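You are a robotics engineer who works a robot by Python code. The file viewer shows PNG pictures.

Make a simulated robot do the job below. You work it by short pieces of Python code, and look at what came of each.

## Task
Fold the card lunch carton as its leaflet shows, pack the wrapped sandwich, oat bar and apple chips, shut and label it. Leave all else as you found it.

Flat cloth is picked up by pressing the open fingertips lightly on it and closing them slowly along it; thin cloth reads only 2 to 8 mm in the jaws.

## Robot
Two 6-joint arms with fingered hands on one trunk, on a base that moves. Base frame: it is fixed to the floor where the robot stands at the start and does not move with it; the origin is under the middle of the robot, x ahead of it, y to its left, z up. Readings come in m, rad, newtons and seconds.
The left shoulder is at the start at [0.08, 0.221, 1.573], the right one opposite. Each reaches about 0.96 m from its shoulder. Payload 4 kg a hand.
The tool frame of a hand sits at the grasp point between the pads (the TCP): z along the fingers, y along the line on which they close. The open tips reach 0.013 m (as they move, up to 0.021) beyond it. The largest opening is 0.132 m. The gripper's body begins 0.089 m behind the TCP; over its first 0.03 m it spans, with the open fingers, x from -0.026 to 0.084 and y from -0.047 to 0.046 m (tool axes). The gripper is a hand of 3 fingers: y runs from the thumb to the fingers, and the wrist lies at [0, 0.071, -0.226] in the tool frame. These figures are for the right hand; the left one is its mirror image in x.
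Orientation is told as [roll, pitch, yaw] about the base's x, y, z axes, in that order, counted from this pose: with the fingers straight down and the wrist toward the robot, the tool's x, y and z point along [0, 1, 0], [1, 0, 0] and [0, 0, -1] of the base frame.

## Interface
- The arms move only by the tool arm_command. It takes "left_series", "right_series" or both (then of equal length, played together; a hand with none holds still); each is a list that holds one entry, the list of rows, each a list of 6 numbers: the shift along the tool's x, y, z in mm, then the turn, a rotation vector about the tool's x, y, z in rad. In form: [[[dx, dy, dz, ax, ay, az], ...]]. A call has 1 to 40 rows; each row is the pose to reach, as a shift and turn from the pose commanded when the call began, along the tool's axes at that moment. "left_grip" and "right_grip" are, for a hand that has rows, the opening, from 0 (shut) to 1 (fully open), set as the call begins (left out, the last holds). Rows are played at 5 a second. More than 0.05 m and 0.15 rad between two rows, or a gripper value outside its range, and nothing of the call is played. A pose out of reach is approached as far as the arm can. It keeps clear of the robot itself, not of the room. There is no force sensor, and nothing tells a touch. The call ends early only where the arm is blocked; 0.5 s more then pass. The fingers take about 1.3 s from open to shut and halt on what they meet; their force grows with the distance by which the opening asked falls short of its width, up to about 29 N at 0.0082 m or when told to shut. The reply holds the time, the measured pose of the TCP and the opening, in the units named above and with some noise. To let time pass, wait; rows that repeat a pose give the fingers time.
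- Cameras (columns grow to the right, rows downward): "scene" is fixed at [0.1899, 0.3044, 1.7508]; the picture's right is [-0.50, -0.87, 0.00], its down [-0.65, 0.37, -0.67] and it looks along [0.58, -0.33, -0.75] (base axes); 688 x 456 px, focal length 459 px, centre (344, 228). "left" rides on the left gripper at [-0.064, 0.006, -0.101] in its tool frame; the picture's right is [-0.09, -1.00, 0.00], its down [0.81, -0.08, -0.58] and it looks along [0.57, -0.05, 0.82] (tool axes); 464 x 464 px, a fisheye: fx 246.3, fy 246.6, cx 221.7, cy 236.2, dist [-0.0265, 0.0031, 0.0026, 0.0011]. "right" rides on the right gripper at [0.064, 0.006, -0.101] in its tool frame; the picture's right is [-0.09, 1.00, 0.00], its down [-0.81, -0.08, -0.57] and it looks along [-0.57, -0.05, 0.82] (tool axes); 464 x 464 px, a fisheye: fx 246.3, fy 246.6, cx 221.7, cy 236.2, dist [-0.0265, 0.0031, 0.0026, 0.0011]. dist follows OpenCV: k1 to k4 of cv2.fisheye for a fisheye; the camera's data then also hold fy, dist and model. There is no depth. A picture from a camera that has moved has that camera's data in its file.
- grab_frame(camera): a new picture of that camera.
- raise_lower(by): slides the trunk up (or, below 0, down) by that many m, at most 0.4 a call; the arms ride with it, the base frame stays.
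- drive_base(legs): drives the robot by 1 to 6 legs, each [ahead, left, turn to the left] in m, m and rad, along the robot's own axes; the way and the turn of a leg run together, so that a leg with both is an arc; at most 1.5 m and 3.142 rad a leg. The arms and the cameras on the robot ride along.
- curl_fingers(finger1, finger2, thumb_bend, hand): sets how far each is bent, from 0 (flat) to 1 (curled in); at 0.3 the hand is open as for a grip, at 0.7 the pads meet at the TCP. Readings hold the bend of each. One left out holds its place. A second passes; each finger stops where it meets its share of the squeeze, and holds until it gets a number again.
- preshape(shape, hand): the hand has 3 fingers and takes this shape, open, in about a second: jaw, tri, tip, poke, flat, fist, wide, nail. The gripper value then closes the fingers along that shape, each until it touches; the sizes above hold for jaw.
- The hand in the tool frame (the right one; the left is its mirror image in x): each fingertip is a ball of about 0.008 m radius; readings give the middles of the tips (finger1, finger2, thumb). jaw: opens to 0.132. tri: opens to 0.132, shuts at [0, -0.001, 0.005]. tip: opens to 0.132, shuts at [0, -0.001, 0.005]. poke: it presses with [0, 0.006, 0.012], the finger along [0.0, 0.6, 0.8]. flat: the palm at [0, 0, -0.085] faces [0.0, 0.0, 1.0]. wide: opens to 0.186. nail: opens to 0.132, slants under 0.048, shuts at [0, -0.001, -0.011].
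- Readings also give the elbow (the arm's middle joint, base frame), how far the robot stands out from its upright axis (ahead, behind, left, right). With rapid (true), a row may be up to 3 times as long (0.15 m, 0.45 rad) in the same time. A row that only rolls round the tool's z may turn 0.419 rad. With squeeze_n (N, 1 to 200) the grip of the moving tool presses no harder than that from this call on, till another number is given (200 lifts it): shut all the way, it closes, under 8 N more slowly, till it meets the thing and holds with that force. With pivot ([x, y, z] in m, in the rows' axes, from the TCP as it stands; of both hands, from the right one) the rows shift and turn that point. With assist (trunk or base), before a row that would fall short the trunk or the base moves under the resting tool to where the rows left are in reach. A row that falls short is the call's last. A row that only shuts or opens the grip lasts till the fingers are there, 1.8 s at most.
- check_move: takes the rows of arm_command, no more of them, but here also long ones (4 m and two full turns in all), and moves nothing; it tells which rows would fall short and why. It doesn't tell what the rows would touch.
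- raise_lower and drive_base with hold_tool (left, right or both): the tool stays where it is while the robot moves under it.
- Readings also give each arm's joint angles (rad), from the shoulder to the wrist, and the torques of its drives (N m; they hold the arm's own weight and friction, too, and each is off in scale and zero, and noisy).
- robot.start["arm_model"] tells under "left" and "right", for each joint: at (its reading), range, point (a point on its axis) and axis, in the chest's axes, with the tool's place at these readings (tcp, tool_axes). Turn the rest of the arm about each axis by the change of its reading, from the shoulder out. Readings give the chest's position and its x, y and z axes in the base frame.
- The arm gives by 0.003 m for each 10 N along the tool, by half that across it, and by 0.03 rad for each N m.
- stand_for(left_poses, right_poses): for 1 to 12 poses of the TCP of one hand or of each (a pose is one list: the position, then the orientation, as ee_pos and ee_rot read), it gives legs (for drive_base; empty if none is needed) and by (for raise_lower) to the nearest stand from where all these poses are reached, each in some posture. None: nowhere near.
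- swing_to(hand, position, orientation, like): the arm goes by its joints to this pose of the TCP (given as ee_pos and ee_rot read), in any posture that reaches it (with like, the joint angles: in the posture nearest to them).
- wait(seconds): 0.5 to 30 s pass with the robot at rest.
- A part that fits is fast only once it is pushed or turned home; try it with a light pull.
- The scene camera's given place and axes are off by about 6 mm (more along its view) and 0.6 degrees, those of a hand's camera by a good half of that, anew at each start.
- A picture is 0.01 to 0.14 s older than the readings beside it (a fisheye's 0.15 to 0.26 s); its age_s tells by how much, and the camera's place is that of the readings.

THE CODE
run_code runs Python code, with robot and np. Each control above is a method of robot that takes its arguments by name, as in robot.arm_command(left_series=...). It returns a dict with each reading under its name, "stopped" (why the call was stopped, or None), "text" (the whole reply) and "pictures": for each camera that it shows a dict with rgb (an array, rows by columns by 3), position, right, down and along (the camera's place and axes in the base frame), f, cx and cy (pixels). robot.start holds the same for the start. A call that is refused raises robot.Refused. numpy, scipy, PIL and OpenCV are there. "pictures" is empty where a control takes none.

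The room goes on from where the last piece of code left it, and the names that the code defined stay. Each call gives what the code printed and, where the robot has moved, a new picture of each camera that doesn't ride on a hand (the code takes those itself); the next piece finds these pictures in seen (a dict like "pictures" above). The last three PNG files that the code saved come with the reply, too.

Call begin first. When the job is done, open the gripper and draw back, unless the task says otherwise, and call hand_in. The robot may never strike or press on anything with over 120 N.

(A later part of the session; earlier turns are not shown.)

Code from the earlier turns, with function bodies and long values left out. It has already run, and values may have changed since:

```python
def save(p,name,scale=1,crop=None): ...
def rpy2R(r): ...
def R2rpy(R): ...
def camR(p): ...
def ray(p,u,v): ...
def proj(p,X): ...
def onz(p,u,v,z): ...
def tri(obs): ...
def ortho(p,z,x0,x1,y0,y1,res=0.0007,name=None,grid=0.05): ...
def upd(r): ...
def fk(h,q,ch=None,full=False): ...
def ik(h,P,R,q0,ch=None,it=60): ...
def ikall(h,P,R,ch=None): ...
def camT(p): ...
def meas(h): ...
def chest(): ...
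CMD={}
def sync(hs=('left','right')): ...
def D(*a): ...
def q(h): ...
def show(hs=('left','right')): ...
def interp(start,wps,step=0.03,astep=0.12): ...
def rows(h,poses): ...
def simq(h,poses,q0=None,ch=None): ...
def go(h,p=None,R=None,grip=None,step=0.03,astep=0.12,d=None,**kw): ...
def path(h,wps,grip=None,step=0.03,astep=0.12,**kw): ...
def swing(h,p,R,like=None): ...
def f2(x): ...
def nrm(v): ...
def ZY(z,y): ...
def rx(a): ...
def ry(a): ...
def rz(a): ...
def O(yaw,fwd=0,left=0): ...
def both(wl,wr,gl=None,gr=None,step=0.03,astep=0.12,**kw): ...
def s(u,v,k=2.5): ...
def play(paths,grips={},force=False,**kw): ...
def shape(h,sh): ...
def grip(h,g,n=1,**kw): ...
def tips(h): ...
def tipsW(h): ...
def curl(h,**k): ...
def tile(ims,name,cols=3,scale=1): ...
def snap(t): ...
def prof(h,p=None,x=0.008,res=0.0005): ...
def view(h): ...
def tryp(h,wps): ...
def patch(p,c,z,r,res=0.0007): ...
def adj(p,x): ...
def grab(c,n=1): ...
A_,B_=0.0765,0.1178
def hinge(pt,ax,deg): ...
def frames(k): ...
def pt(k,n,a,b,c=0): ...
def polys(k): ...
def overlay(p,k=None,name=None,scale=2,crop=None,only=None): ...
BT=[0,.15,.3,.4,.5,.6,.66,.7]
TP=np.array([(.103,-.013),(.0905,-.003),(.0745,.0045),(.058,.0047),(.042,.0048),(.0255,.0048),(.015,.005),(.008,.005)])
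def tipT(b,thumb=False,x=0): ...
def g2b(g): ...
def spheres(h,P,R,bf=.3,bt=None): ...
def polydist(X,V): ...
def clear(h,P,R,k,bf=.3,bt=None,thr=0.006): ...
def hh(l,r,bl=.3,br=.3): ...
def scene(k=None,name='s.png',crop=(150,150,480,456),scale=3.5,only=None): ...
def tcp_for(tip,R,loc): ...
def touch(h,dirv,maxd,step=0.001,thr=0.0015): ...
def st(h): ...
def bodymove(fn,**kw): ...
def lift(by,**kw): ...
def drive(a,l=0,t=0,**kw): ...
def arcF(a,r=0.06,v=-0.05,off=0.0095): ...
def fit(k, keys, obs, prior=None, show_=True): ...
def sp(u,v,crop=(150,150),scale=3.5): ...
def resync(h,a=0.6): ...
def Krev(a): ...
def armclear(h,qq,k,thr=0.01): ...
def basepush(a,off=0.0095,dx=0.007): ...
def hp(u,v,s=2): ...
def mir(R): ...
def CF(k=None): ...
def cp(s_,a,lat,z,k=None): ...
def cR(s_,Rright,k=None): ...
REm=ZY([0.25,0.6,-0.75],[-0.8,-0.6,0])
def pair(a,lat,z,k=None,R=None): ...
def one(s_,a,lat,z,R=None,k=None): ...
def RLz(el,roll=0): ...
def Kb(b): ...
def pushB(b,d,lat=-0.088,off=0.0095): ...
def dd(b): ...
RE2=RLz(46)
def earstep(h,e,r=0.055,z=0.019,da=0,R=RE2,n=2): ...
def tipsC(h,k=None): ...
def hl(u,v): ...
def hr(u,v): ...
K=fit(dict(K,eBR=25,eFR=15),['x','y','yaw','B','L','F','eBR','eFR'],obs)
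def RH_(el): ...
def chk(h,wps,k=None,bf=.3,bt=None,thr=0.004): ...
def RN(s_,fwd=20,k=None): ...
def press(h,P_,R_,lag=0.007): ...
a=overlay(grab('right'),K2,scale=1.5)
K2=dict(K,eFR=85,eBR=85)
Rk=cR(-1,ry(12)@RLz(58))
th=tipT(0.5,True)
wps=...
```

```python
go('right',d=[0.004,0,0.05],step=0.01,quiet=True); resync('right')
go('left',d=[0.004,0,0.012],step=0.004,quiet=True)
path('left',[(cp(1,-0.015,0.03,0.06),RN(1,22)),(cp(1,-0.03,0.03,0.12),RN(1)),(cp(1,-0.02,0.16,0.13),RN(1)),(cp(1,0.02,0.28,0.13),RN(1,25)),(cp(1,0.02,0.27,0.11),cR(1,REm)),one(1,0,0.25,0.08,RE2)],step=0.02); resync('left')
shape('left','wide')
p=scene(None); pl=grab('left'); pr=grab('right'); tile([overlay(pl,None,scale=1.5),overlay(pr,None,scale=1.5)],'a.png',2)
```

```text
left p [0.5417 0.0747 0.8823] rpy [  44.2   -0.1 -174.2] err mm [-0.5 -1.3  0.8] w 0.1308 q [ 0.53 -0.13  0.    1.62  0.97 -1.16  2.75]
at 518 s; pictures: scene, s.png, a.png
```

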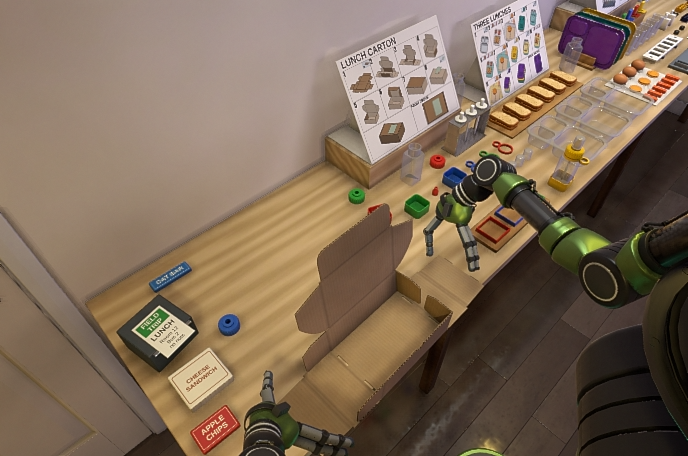

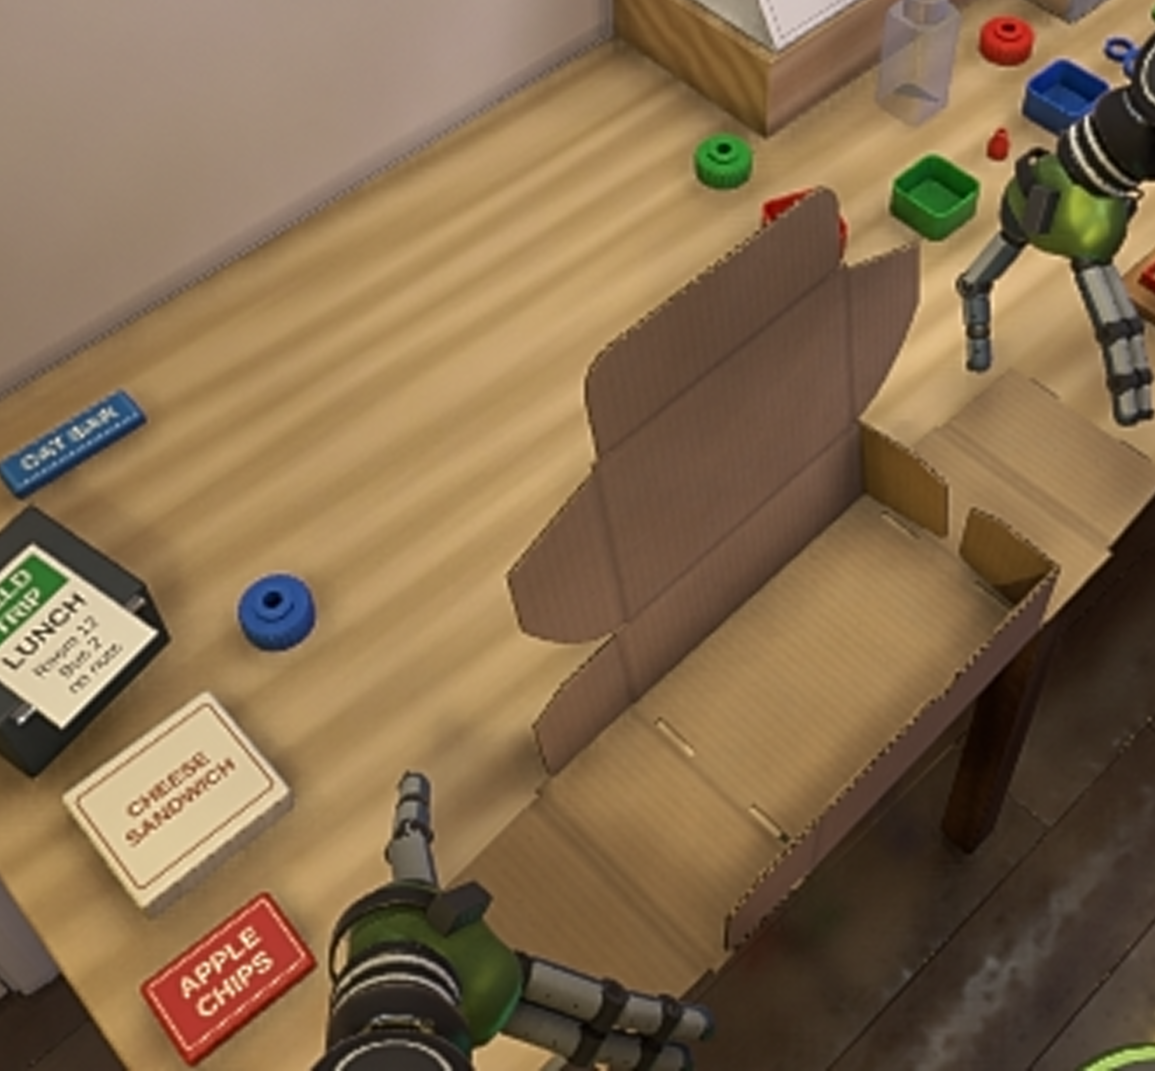

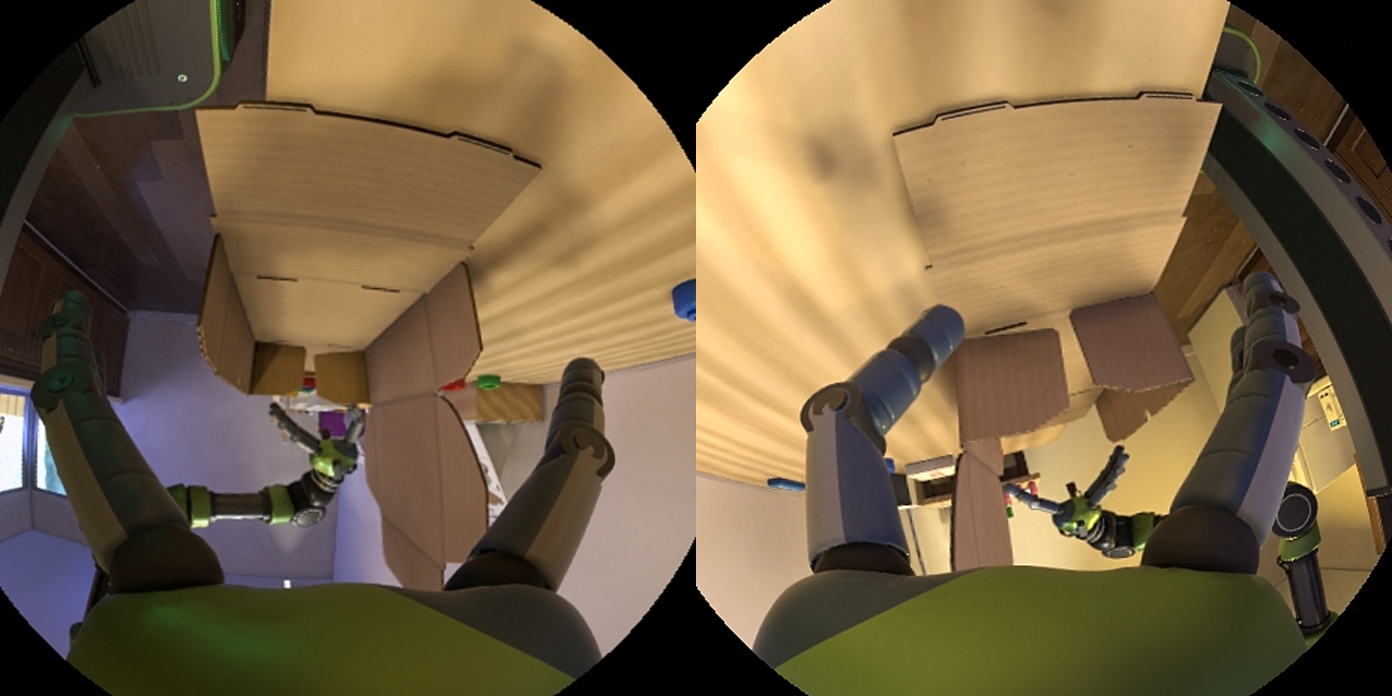

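```python
obs=[(p,'base',(.0415,.1113),sp(676,736)),(p,'base',(-.039,.1113),sp(771,820)),(p,'base',(.0415,-.1113),sp(901,525)),(p,'L',(A_+.229,.1065),sp(597,463)),(p,'L',(A_+.229,-.1065),sp(846,267)),(p,'L',(A_+.0795,.1065),sp(622,625)),(p,'F',(-A_-.077,-.1145),sp(1058,569)),(p,'eFL',(-A_-.061,.186),sp(726,918)),
(pl,'bL',(-.0715,B_+.163),hl(195,109)),(pl,'bL',(.0715,B_+.163),hl(541,167)),(pr,'bR',(.0715,-B_-.163),hr(893,133)),(pr,'bR',(-.0715,-B_-.163),hr(1221,102)),(pr,'F',(-A_-.077,-.1145),hr(1193,379)),(pl,'eBL',(A_+.061,.186),hl(482,348)),(pl,'eFL',(-A_-.061,.186),hl(198,328)),(pl,'B',(A_+.0775,.1145),hl(438,392))]
K=fit(K,['x','y','yaw','B','L','F','eFL','eBL'],obs)
shape('right','jaw')
wps=[(cp(-1,0.02,0.27,0.12),cR(-1,REm)),(cp(-1,0.02,0.28,0.14),RN(-1,25)),(cp(-1,-0.02,0.16,0.14),RN(-1)),(cp(-1,-0.03,0.02,0.13),RN(-1)),(cp(-1,-0.015,0.02,0.06),RN(-1,22)),(cp(-1,-0.020,0.02,0.026),RN(-1,29))]
chk('right',wps); path('right',wps,step=0.02); resync('right')
press('right',cp(-1,-0.020,0.02,0.008),RN(-1,29),0.008)
overlay(grab('left'),K,'a.png',3,(60,60,400,340));
```

```text
{'x': 0.5591, 'y': -0.1772, 'yaw': 2.1133, 'B': 81.0251, 'L': 1.6163, 'F': 89.592, 'eFL': 0.4746, 'eBL': -0.7049} res [ 0.1  0.5 -0.4  1.2 -0.4  0.5 -0.4  0.7  0.5 -1.1  1.3 -0.4  0.7 -0.3  1.8  0.   0.3  0.6 -0.2  0.7 -0.1  0.7  0.3  0.6 -0.1  0.3  0.1  0.8  0.7 -1.8  0.2
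 -2.5]
right ik 0.0 [-0.42 -0.22  0.    1.65  0.62 -0.85  1.48] min q2 -0.22 {'F': ('f2p', 4)}
right p [ 0.541  -0.1987  0.8251] rpy [ 29.   -2.3 -87.9] err mm [ 1.1 -0.8 -2.4] w 0.1316 q [-0.42 -0.23  0.    1.66  0.62 -0.85  1.48]
right lag [-1.4 -1.9 -8.5] tips [[0.5574, -0.2693, 0.8225], [0.5367, -0.2714, 0.8108], [0.5404, -0.1213, 0.8121]] tau [-1.95 -2.45 -3.9   0.83  0.13 -1.09  0.37]
at 530 s; pictures: scene, a.png
```

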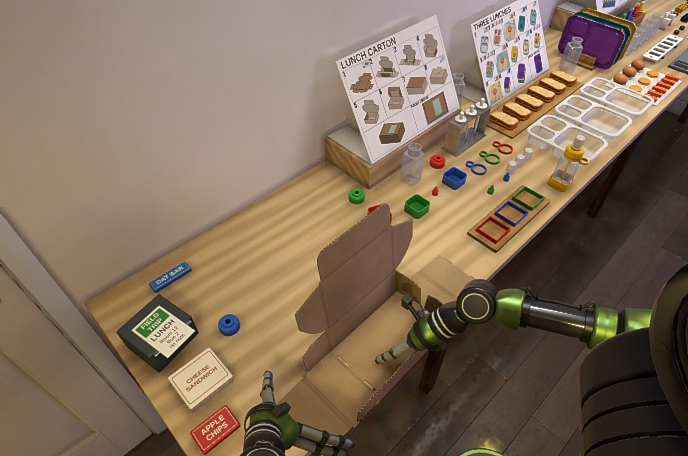

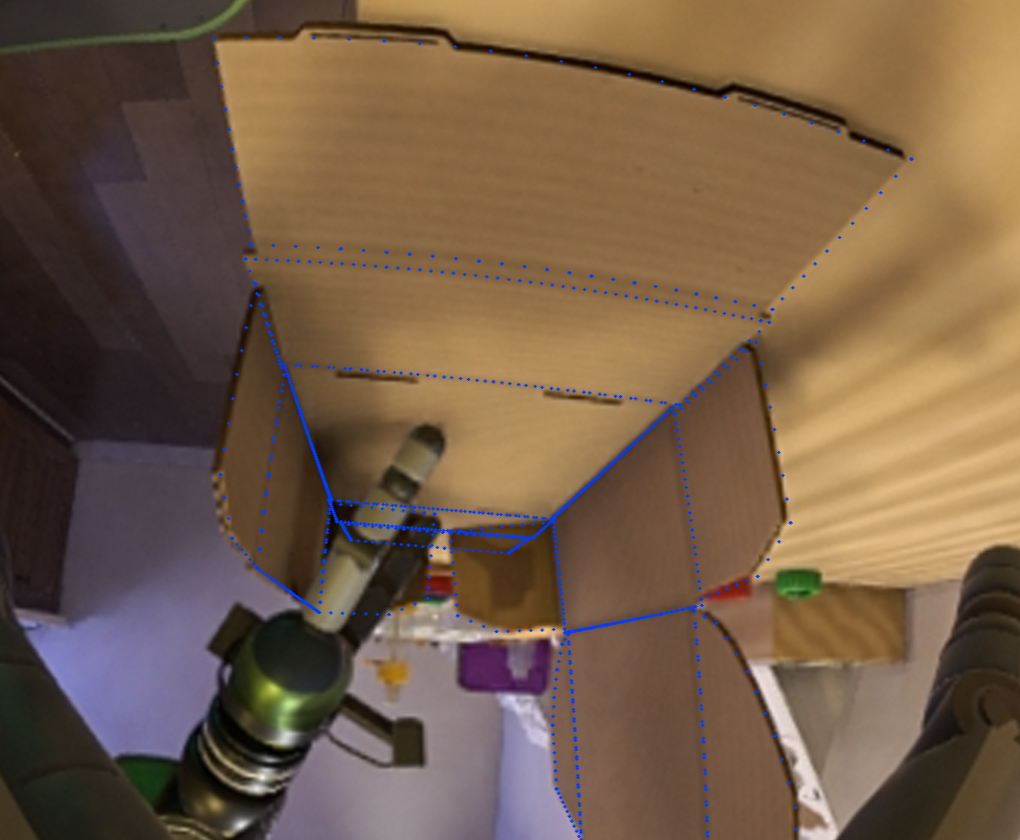

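```python
path('left',[one(1,0,0.215,0.04,RE2),one(1,0,0.168,0.017,RE2)],step=0.01)
for e in (0,10,20,30,40,50,60,70): earstep('left',e,r=0.053)
print(tipsC('left')); K2=dict(K,eFL=78,eBL=70)
overlay(grab('left'),K2,'a.png',2); 
```

```text
left p [ 0.5521 -0.008   0.8187] rpy [  44.3    0.1 -177.8] err mm [-0.8  1.3  0.2] w 0.1856 q [ 0.28 -0.11  0.    1.41  1.04 -0.9   2.68]
[[-0.0215, 0.1511, 0.0105], [-0.0224, 0.1343, 0.0274], [0.0214, 0.1433, 0.0205]]
at 542 s; pictures: scene, a.png
```

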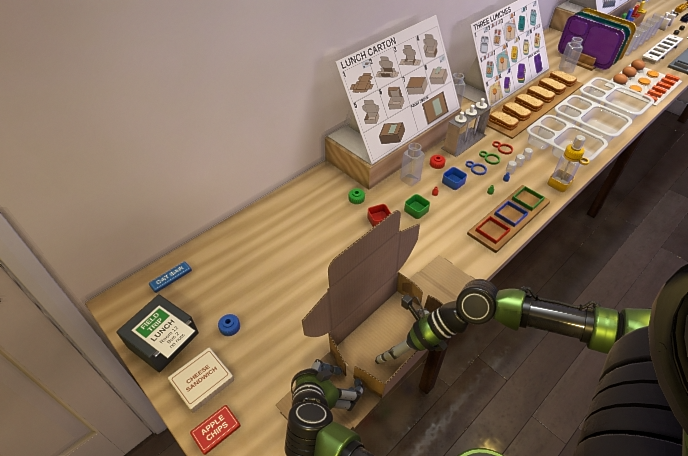

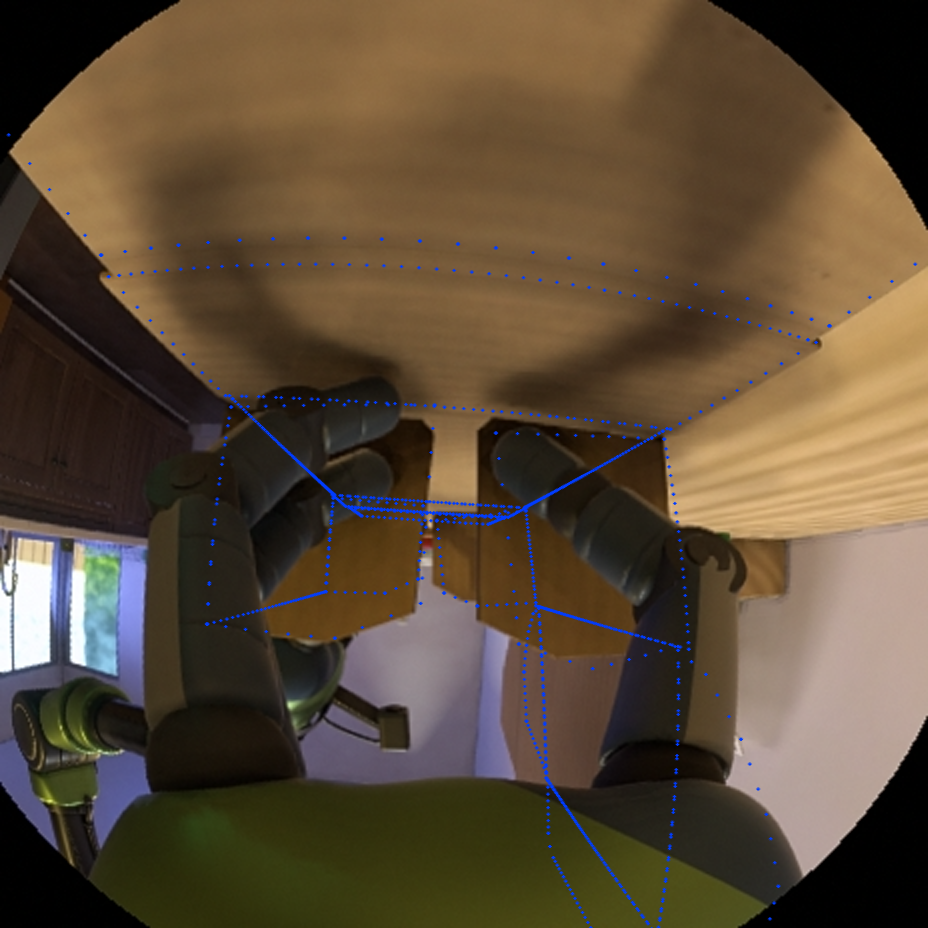

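```python
for e,da,ro in ((80,0.002,2),(90,0.004,4),(100,0.006,6),(110,0.006,7),(120,0.006,7)): earstep('left',e,r=0.053,da=da,z=0.017,R=ry(ro)@RE2)
print(tipsC('left')); K2=dict(K,eFL=122,eBL=122); robot.wait(seconds=0.7)
a=overlay(grab('left'),K2,scale=1.5)
go('left',*one(1,0.004,0.20,0.04,RE2),step=0.01); robot.wait(seconds=1)
K2=dict(K,eFL=85,eBL=85,B=84)
tile([a,overlay(grab('left'),K2,scale=1.5)],'a.png',2); scene(K2);
```

```text
IK fail left 0.0062 [ 0.05 -0.06  0.    1.4   0.85 -0.81  3.  ]
Traceback (most recent call last):
  File "code78", line 2, in <module>
    for e,da,ro in ((80,0.002,2),(90,0.004,4),(100,0.006,6),(110,0.006,7),(120,0.006,7)): earstep('left',e,r=0.053,da=da,z=0.017,R=ry(ro)@RE2)
                                                                                          ~~~~~~~^^^^^^^^^^^^^^^^^^^^^^^^^^^^^^^^^^^^^^^^^^^^^
  File "code65", line 13, in earstep
    play({h:pth},{h:g},quiet=True)
    ~~~~^^^^^^^^^^^^^^^^^^^^^^^^^^
  File "code15", line 6, in play
    print('IK fail',h,round(e,4),Q[-1].round(2)); raise RuntimeError('ik')
                                                  ^^^^^^^^^^^^^^^^^^^^^^^^
RuntimeError: ik
at 547 s; pictures: scene
```

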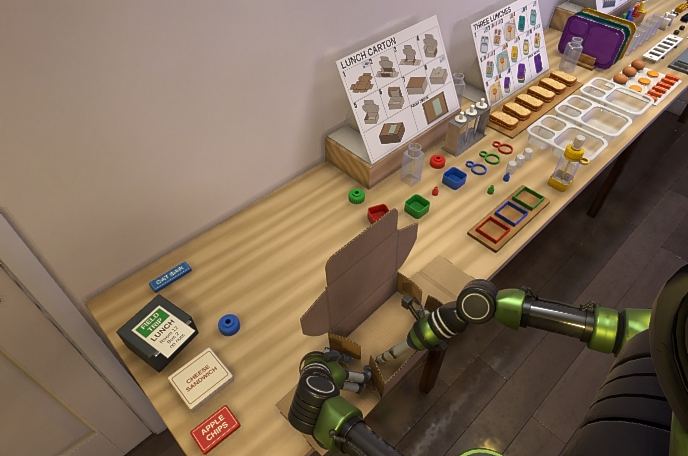

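```python
earstep('left',120,r=0.053,da=0.006,z=0.017,R=ry(3)@RLz(44))
print(tipsC('left')); K2=dict(K,eFL=122,eBL=122); robot.wait(seconds=0.7)
a=overlay(grab('left'),K2,scale=1.5)
go('left',*one(1,0.004,0.20,0.04,RE2),step=0.01); robot.wait(seconds=1)
K2=dict(K,eFL=85,eBL=85,B=84)
tile([a,overlay(grab('left'),K2,scale=1.5)],'a.png',2); scene(K2);
```

```text
[[-0.0209, 0.1071, 0.0099], [-0.0187, 0.0903, 0.0271], [0.034, 0.099, 0.0174]]
left p [0.5533 0.0242 0.8387] rpy [  44.1    0.1 -177.7] err mm [-2.4  1.4 -2.8] w 0.0363 q [ 0.37 -0.1   0.    1.46  1.   -1.    2.69]
at 552 s; pictures: scene, a.png, s.png
```

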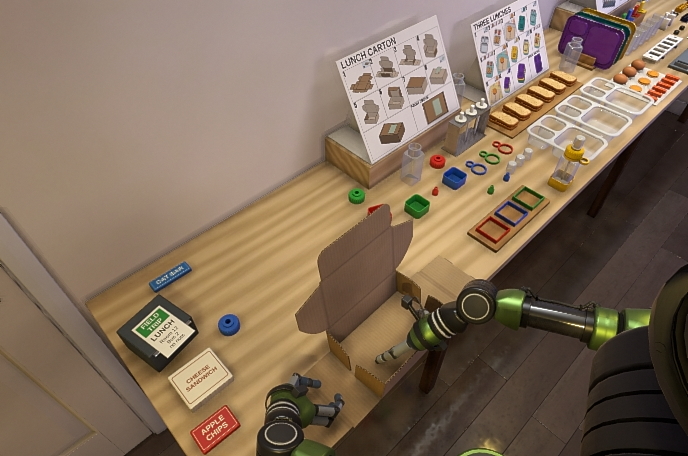

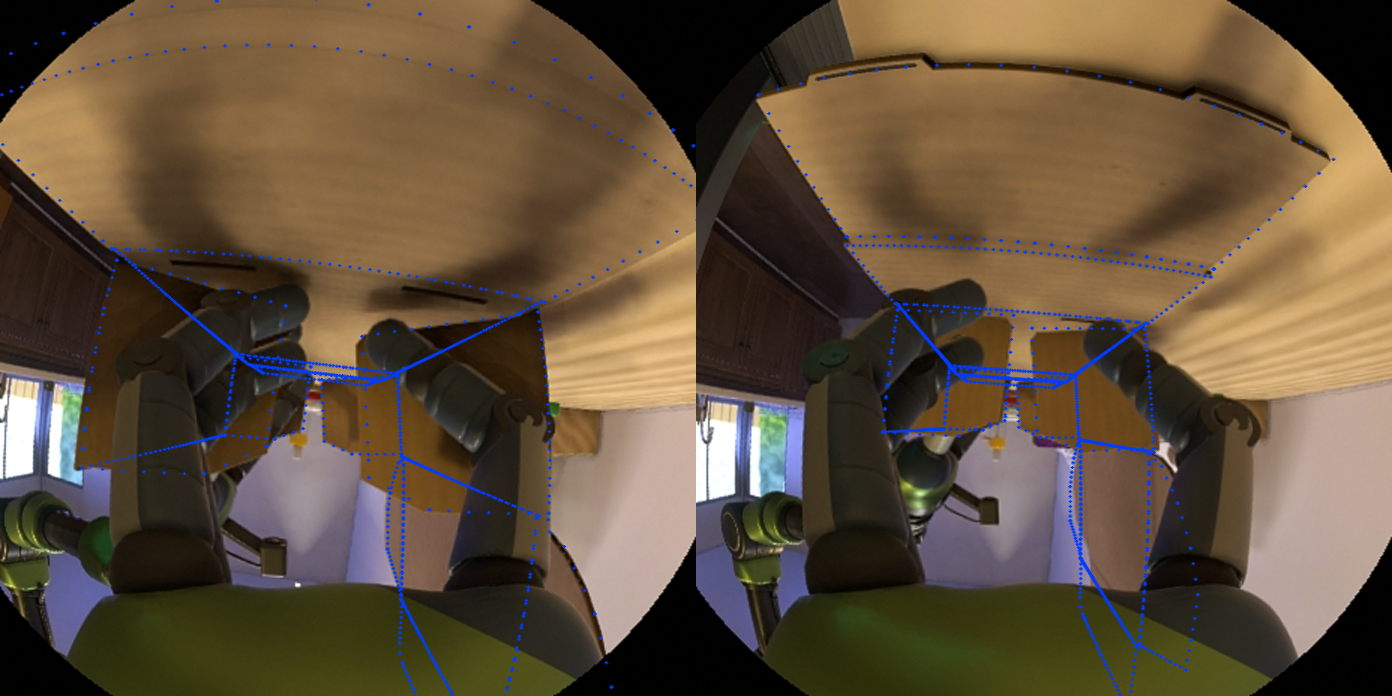

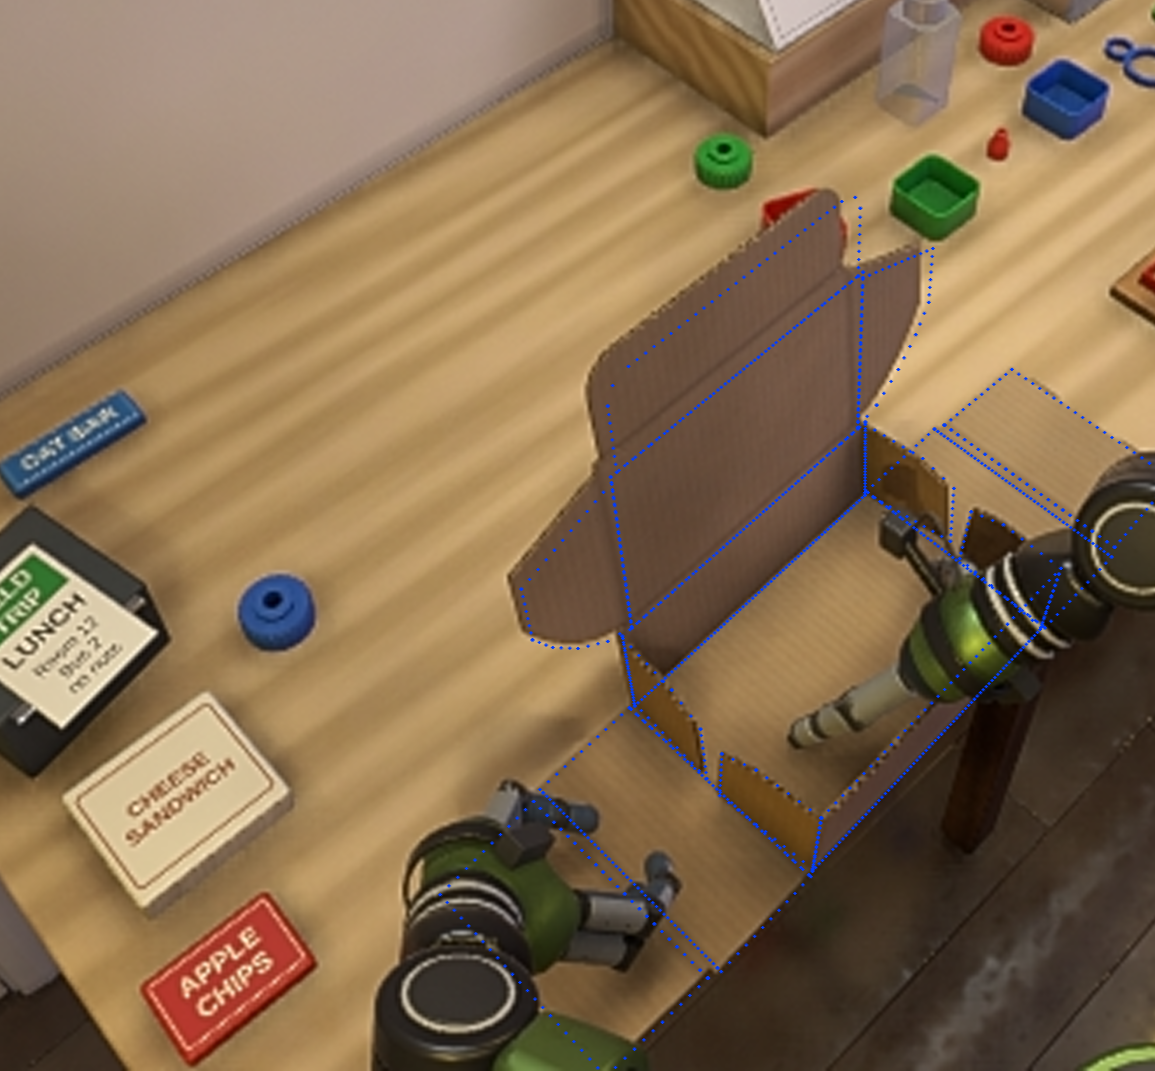

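```python
K.update(eFL=86,eBL=85,B=81)
def cm(h,wps):
    Pp=interp(CMD[h],wps,0.05,0.15)[:40]
    r=robot.check_move(**{h+'_series':rows(h,Pp)}); print({k:v for k,v in r.items() if k not in ('text','pictures')})
th=tipT(0.5,True)
def sidelift(s_,S,ins=0.017,r=0.066,off=0.0095):
    n='L' if s_>0 else 'R'; k=dict(K); k['S'+n]=S
    R=cR(s_,rx(-0.15*max(S,0))@O(0,55))
    return tcp_for(pt(k,'S'+n,-0.078+ins,s_*(B_+r),-off),R,th),R
P0,R0_=sidelift(1,0)
wps=[(cp(1,0.02,0.27,0.11),cR(1,REm)),(cp(1,0.02,0.28,0.14),RN(1,35)),(cp(1,0.0,0.26,0.14),cR(1,O(-40,55))),(P0+[-0.035,0,0.06],R0_),(P0+[-0.035,0,-0.015],R0_),(P0+[0,0,-0.015],R0_)]
chk('left',wps,bf=0.05,bt=0.5); cm('left',wps)
qq=simq('left',interp(CMD['left'],wps))[0][-1]
for S in range(0,91,15):
    P_,R_=sidelift(1,S); qq,e=ik('left',P_,R_,qq); print(S,round(e,4),qq.round(2),clear('left',P_,R_,dict(K,SL=S),.05,.5),hh((P_,R_),CMD['right'],.05,.3))
```

```text
left ik 0.0 [-0.29 -0.4   0.    1.72 -0.1  -1.07  0.37] min q2 -0.54 {}
{'stopped': None, 'left hand would fall short': 'row 25, 26, 27, 28, 29, 30 (row 25: joint 6 at its end (1 is at the shoulder); short by 0.01 m and 2.74 rad; another posture of the arm reaches the last pose; with assist the robot looks for a place from which the rows are in reach)', 'left fingertips at the last pose, as now bent (base frame)': [[0.517, 0.117, 0.831], [0.51, 0.14, 0.831], [0.484, 0.12, 0.789]]}
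0 0.0 [-0.29 -0.42  0.    1.77 -0.09 -1.11  0.36] {'SL': ('thd', -4), 'aL': ('thd', 4)} (74, 'cam', 'palm')
15 0.0 [-0.33 -0.42  0.    1.83 -0.14 -1.18  0.4 ] {'SL': ('thd', -4), 'aL': ('thd', 3)} (70, 'cam', 'palm')
30 0.0 [-0.39 -0.42  0.    1.88 -0.19 -1.26  0.46] {'SL': ('thd', -4), 'aL': ('thd', 2)} (64, 'cam', 'palm')
45 0.0 [-0.46 -0.41  0.    1.91 -0.23 -1.33  0.52] {'SL': ('thd', -3), 'aL': ('thd', 2)} (56, 'cam', 'palm')
60 0.0 [-0.54 -0.39  0.    1.93 -0.27 -1.41  0.58] {'SL': ('thd', -2), 'aL': ('thd', 1)} (47, 'cam', 'palm')
75 0.0 [-0.62 -0.35  0.    1.93 -0.31 -1.49  0.64] {'SL': ('thd', -2), 'aL': ('thd', 2)} (34, 'cam', 'neck')
90 0.0 [-0.69 -0.31  0.    1.9  -0.35 -1.55  0.7 ] {'F': ('thd', 3), 'eFL': ('thd', 3), 'SL': ('thd', -1), 'aL': ('thd', 2)} (17, 'cam', 'neck')
at 552 s; pictures: scene
```

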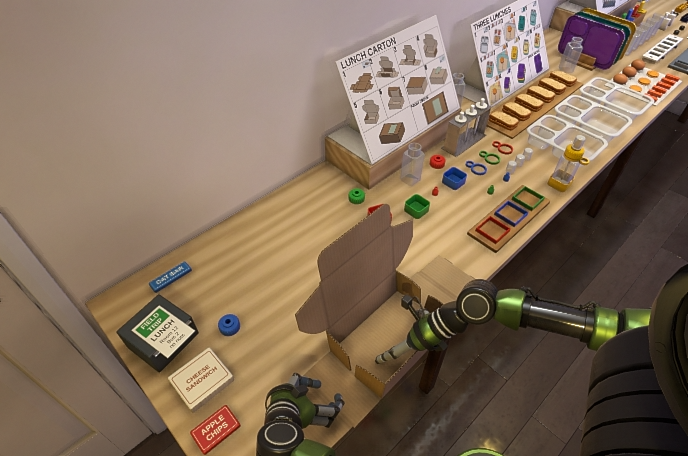

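```python
def sidelift(s_,S,ins=0.017,r=0.066,off=0.0095):
    n='L' if s_>0 else 'R'; k=dict(K); k['S'+n]=S
    R=cR(s_,rx(0.05*max(S,0))@O(0,57))
    return tcp_for(pt(k,'S'+n,-0.078+ins,s_*(B_+r),-off),R,th),R
P0,R0_=sidelift(1,0)
shape('left','jaw')
path('left',wps[:2]); curl('left',finger1=0.05,finger2=0.05,thumb_bend=0.5)
w2=[wps[2],(P0+[-0.035,0,0.06],R0_),(P0+[-0.035,0,-0.018],R0_)]
cm('left',w2); path('left',w2); resync('left')
go('left',P0+[0,0,-0.018],R0_,step=0.008); st('left')
print([ (S,clear('left',*sidelift(1,S),dict(K,SL=S),.05,.5),hh(sidelift(1,S),CMD['right'],.05,.3)) for S in (45,70,88)])
overlay(grab('left'),K,'a.png',1.6);
```

```text
left p [0.5679 0.104  0.9399] rpy [-35.1  -2.3  92. ] err mm [-0.9  0.6 -1.6] w 0.1318 q [ 0.37 -0.26  0.    1.98  0.82 -1.46  1.02]
{'stopped': None, 'every row is in reach': '', 'left fingertips at the last pose, as now bent (base frame)': [[0.507, 0.116, 0.899], [0.502, 0.139, 0.899], [0.441, 0.11, 0.772]]}
left p [0.4743 0.0063 0.8148] rpy [ -0.4 -57.    2.3] err mm [-0.9  1.4  3. ] w 0.1275 q [-0.36 -0.5   0.    1.76 -0.14 -0.98  0.46]
left p [0.5104 0.0052 0.8093] rpy [  0.1 -57.2   1.9] err mm [ 0.2  0.3 -2.5] w 0.1275 q [-0.31 -0.42  0.    1.7  -0.12 -1.    0.4 ]
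left lag [-0.2 -0.3  2.5] tips [[0.5567, -0.0048, 0.8981], [0.5567, 0.0181, 0.8972], [0.4905, 0.0042, 0.7704]] tau [-0.02 -0.14 -0.32  5.73 -0.08  0.72  0.05]
[(45, {'SL': ('thd', -2), 'aL': ('thd', 2)}, (74, 'cam', 'palm')), (70, {'SL': ('thd', -1), 'aL': ('thd', 2)}, (66, 'cam', 'palm')), (88, {'eFL': ('thd', 6), 'SL': ('thd', 1), 'aL': ('thd', 3)}, (53, 'cam', 'neck'))]
at 565 s; pictures: scene, a.png
```

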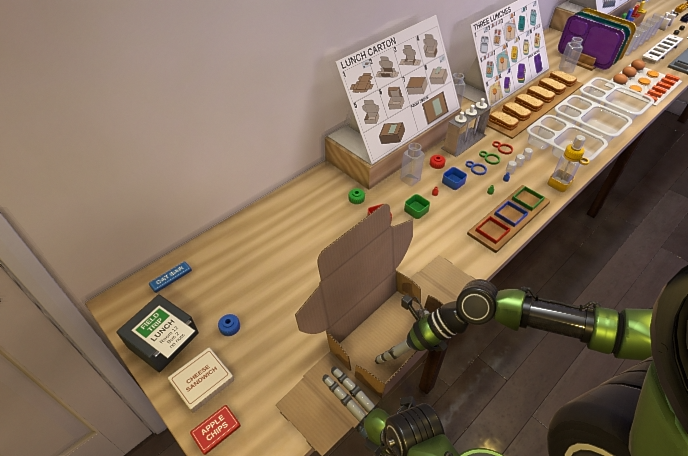

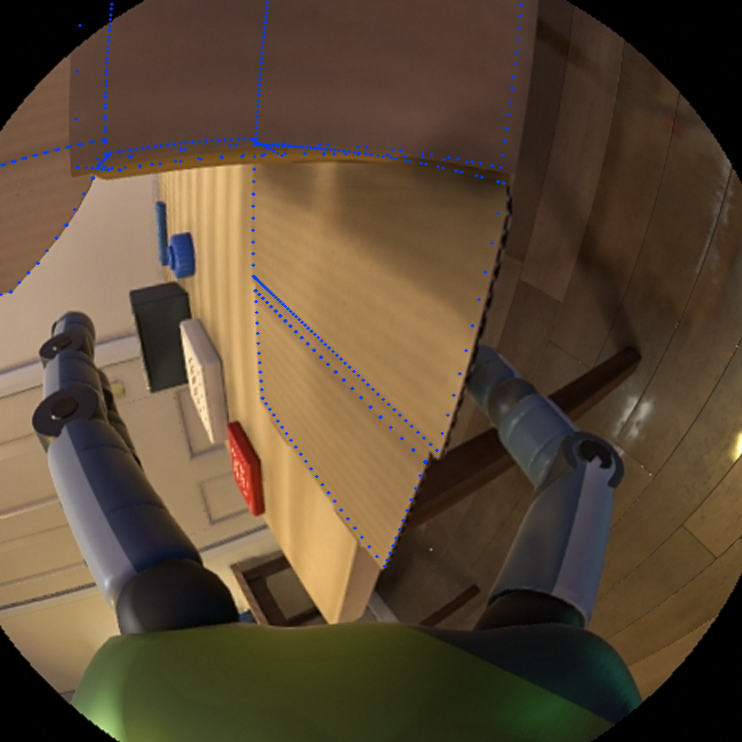

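```python
path('left',[sidelift(1,S) for S in range(0,46,5)],step=0.008); a=overlay(grab('left'),dict(K,SL=45),scale=1.5)
path('left',[sidelift(1,S) for S in list(range(50,86,5))+[87]],step=0.008); st('left'); st('right')
tile([a,overlay(grab('left'),dict(K,SL=87),scale=1.5)],'a.png',2); scene(dict(K,SL=87));
```

```text
left p [ 0.5108 -0.0052  0.8759] rpy [ -3.9 -57.2   5.4] err mm [ 0.2  1.  -3.4] w 0.1234 q [-0.33 -0.47  0.    1.93 -0.08 -1.17  0.4 ]
left p [ 0.5111 -0.0451  0.9022] rpy [ -6.9 -57.    7.6] err mm [-1.   0.1 -2.4] w 0.1313 q [-0.48 -0.45  0.    1.99 -0.09 -1.25  0.54]
left lag [ 1.  -0.1  2.4] tips [[0.557, -0.0493, 0.9916], [0.5572, -0.0266, 0.9892], [0.4909, -0.0485, 0.8607]] tau [ 0.18  1.87  0.04  8.02  0.27  1.08 -0.09]
right lag [-1.1 -0.8 -7.6] tips [[0.5568, -0.2704, 0.822], [0.5359, -0.2724, 0.8099], [0.5403, -0.1226, 0.8105]] tau [-1.65 -2.33 -4.17  0.66  0.01 -1.06  0.38]
at 570 s; pictures: scene, a.png, s.png
```

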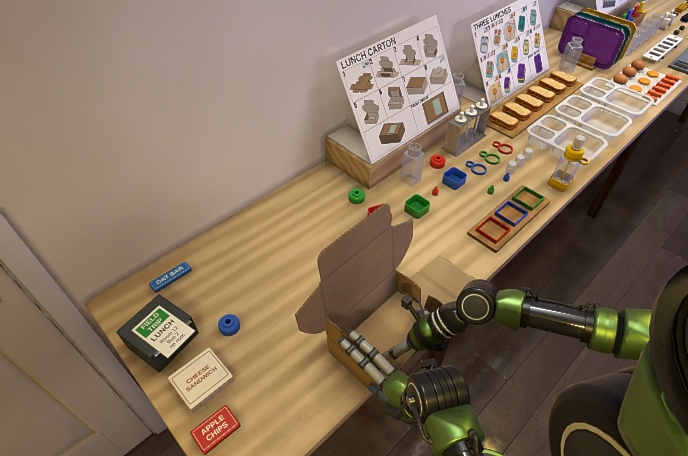

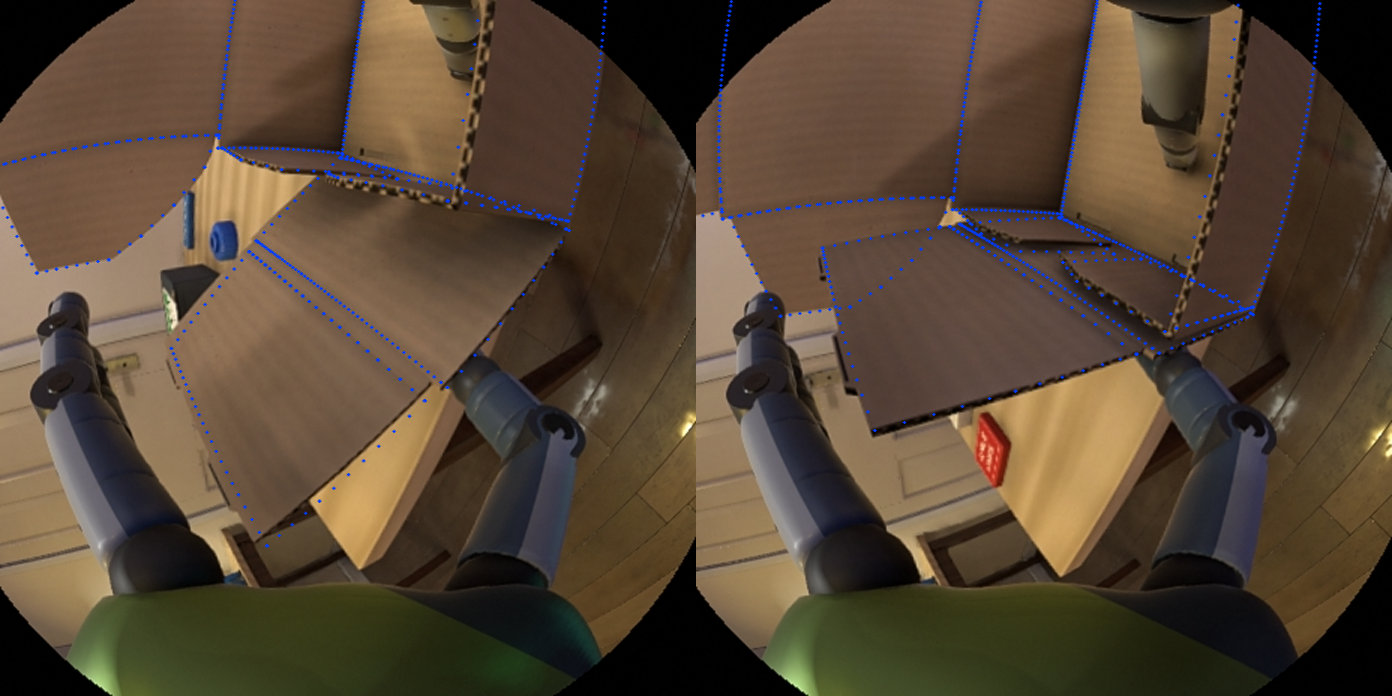

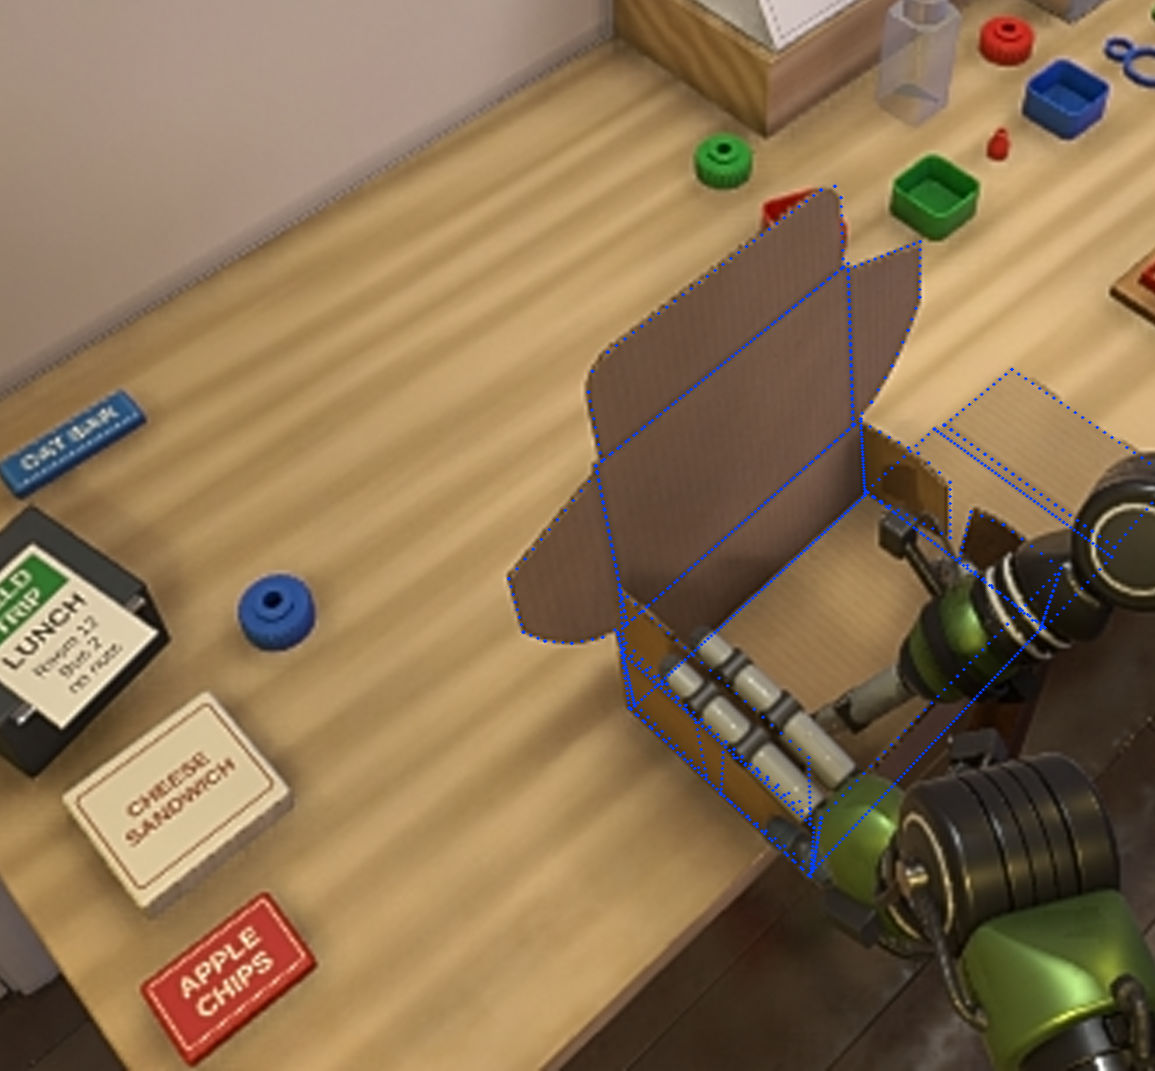

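```python
path('left',[sidelift(1,S) for S in range(80,34,-5)],step=0.01)
path('left',[(CMD['left'][0]+[-0.04,0.01,0],CMD['left'][1]),(cp(1,-0.03,0.33,0.13),cR(1,O(-45,55)))]); resync('left')
go('right',d=[0.003,0,0.016],step=0.005,quiet=True)
go('right',cp(-1,-0.008,0.04,0.028),RN(-1,20),grip=0.32); resync('right',0.4)
press('right',cp(-1,-0.008,0.04,0.010),RN(-1,20),0.008)
BF,BTH=0.66,0.40
def Kroll(s_,S,g):
    n='L' if s_>0 else 'R'; k=dict(K); k['S'+n]=S; k['a'+n]=min(g*0.55,90); k['b'+n]=g-k['a'+n]; return k
def thumbpt(s_,S,g,r=0.055,a=-0.003):
    n='L' if s_>0 else 'R'; k=Kroll(s_,S,g); o,R=CF(); X=(pt(k,'b'+n,a,s_*(B_+.0855+r),-0.0095)-o)@R; return np.array([X[0],s_*X[1],X[2]])
def y2b(y): return float(np.interp(y,TP[::-1,0],BT[::-1]))
def rollpose(s_,S,g,phi=None,zf=None,r=0.055,fw=20):
    T=thumbpt(s_,S,g,r); bt=BTH
    if phi is None:
        d=np.array([B_+0.0098-T[1],zf-T[2]]); phi=np.degrees(np.arctan2(-d[1],d[0])); bt=y2b(np.linalg.norm(d)-0.015)
    R=cR(s_,O(-90,fw,phi)); return tcp_for(cp(s_,*T),R,tipT(bt,True)),R,bt,phi
seq=[(45,0,62,None),(60,0,58,None),(75,0,55,None),(90,0,52,None),(90,20,50,None),(90,40,48,None),(90,60,42,None),(90,75,None,0.065),(90,90,None,0.062),(90,105,None,0.058),(90,120,None,0.052),(90,135,None,0.044),(90,150,None,0.037),(90,165,None,0.03),(90,180,None,0.026)]
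qq=np.array([0.4,-0.1,0,1.8,1,-1.3,1.4])
for S,g,phi,zf in seq:
    P_,R_,bt,phi=rollpose(1,S,g,phi,zf); qq,e=ik('left',P_,R_,qq); k=Kroll(1,S,g)
    print(S,g,round(phi),round(bt,2),round(e,4),qq.round(2),clear('left',P_,R_,k,BF,bt,0.004),hh((P_,R_),meas('right'),bt,.57)[0],{n:v for n,v in clear('right',*meas('right'),k,.57).items() if n not in('base','table')})
scene(dict(K,SL=50));
```

```text
left p [ 0.5097 -0.0017  0.8664] rpy [ -3.4 -57.1   5.3] err mm [-0.7 -1.3 -3. ] w 0.1291 q [-0.31 -0.47  0.    1.9  -0.08 -1.14  0.38]
left p [0.4913 0.0763 0.8947] rpy [-29.5 -50.5  37.9] err mm [-25.7 -75.2 -36.8] w 0.1291 q [ 0.22 -0.55  0.    2.03  0.32 -1.23  0.  ]
{'left hand out of reach, approached as far as the arm can': "row 6 (row 6: the arm would meet the robot's body; short by 0.016 m and 0.07 rad)"}
right p [ 0.5527 -0.2175  0.8306] rpy [ 20.1  -1.5 -87.6] err mm [ 0.2 -0.   1.1] w 0.0764 q [-0.3  -0.14  0.    1.64  0.65 -1.09  1.51]
right lag [ 0.8 -1.  -8.2] tips [[0.5665, -0.2447, 0.8202], [0.5423, -0.2441, 0.8128], [0.5524, -0.1874, 0.8144]] tau [-2.08  0.96 -4.23  1.36 -0.09 -0.28  0.  ]
45 0 62 0.4 0.0 [ 0.68  0.3   0.    0.54  1.5  -2.    0.7 ] {'bL': ('thtip', 2)} 196 {}
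60 0 58 0.4 0.0 [ 0.62  0.1   0.    0.99  1.57 -1.92  0.93] {'bL': ('thtip', 2)} 176 {}
75 0 55 0.4 0.0001 [ 0.53 -0.    0.    1.21  1.6  -1.83  1.03] {'bL': ('thtip', 2)} 147 {}
90 0 52 0.4 0.0 [ 0.43 -0.07  0.    1.35  1.59 -1.71  1.07] {'bL': ('thtip', 1)} 113 {}
90 20 50 0.4 0.0 [ 0.37 -0.1   0.    1.41  1.58 -1.64  1.09] {'bL': ('thtip', 2)} 93 {}
90 40 48 0.4 0.0 [ 0.31 -0.12  0.    1.43  1.56 -1.57  1.08] {'bL': ('thtip', 2)} 74 {}
90 60 42 0.4 0.0 [ 0.23 -0.15  0.    1.49  1.48 -1.48  1.1 ] {'eFL': ('f2tip', -5), 'eBL': ('f1tip', 2), 'SL': ('f2tip', -4), 'aL': ('f1tip', 2), 'bL': ('thtip', 2)} 59 {}
90 75 33 0.37 0.0 [ 0.17 -0.17  0.    1.59  1.33 -1.39  1.15] {'eFL': ('f2tip', -2), 'eBL': ('f1tip', 3), 'SL': ('f2tip', -1), 'bL': ('thtip', 1)} 53 {}
90 90 23 0.38 0.0001 [ 0.08 -0.19  0.    1.67  1.16 -1.31  1.24] {'eFL': ('f2tip', -1), 'eBL': ('f1tip', 2), 'SL': ('f2tip', 0), 'bL': ('thtip', 1)} 42 {}
90 105 15 0.39 0.0 [-0.01 -0.2   0.    1.72  0.99 -1.24  1.33] {'eFL': ('f2tip', 0), 'eBL': ('f1tip', 2), 'SL': ('f2tip', 1), 'bL': ('thtip', 2)} 33 {}
90 120 8 0.42 0.0 [-0.09 -0.2   0.    1.73  0.85 -1.19  1.4 ] {'eFL': ('f2tip', 0), 'eBL': ('f1tip', 1), 'SL': ('f2tip', 1), 'bL': ('thtip', 2)} 30 {}
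90 135 3 0.46 0.0 [-0.14 -0.19  0.    1.72  0.75 -1.15  1.45] {'eFL': ('f2tip', 0), 'eBL': ('f1tip', 0), 'SL': ('f2tip', 2), 'bL': ('thtip', 2)} 31 {}
90 150 -1 0.52 0.0 [-0.2  -0.18  0.    1.7   0.65 -1.12  1.51] {'eFL': ('f2tip', 1), 'eBL': ('f1tip', -1), 'SL': ('f1tip', 2), 'bL': ('thtip', 2)} 28 {}
90 165 -4 0.59 0.0 [-0.23 -0.17  0.    1.68  0.59 -1.1   1.54] {'eFL': ('f2tip', 1), 'eBL': ('f1tip', -1), 'SL': ('f1tip', 1), 'bL': ('thtip', 1)} 26 {}
90 180 -7 0.67 0.0 [-0.27 -0.16  0.    1.66  0.52 -1.09  1.58] {'eFL': ('f2tip', 1), 'eBL': ('f1tip', -2), 'SL': ('f1tip', 1), 'bL': ('thtip', 1)} 31 {}
at 579 s; pictures: scene, s.png
```

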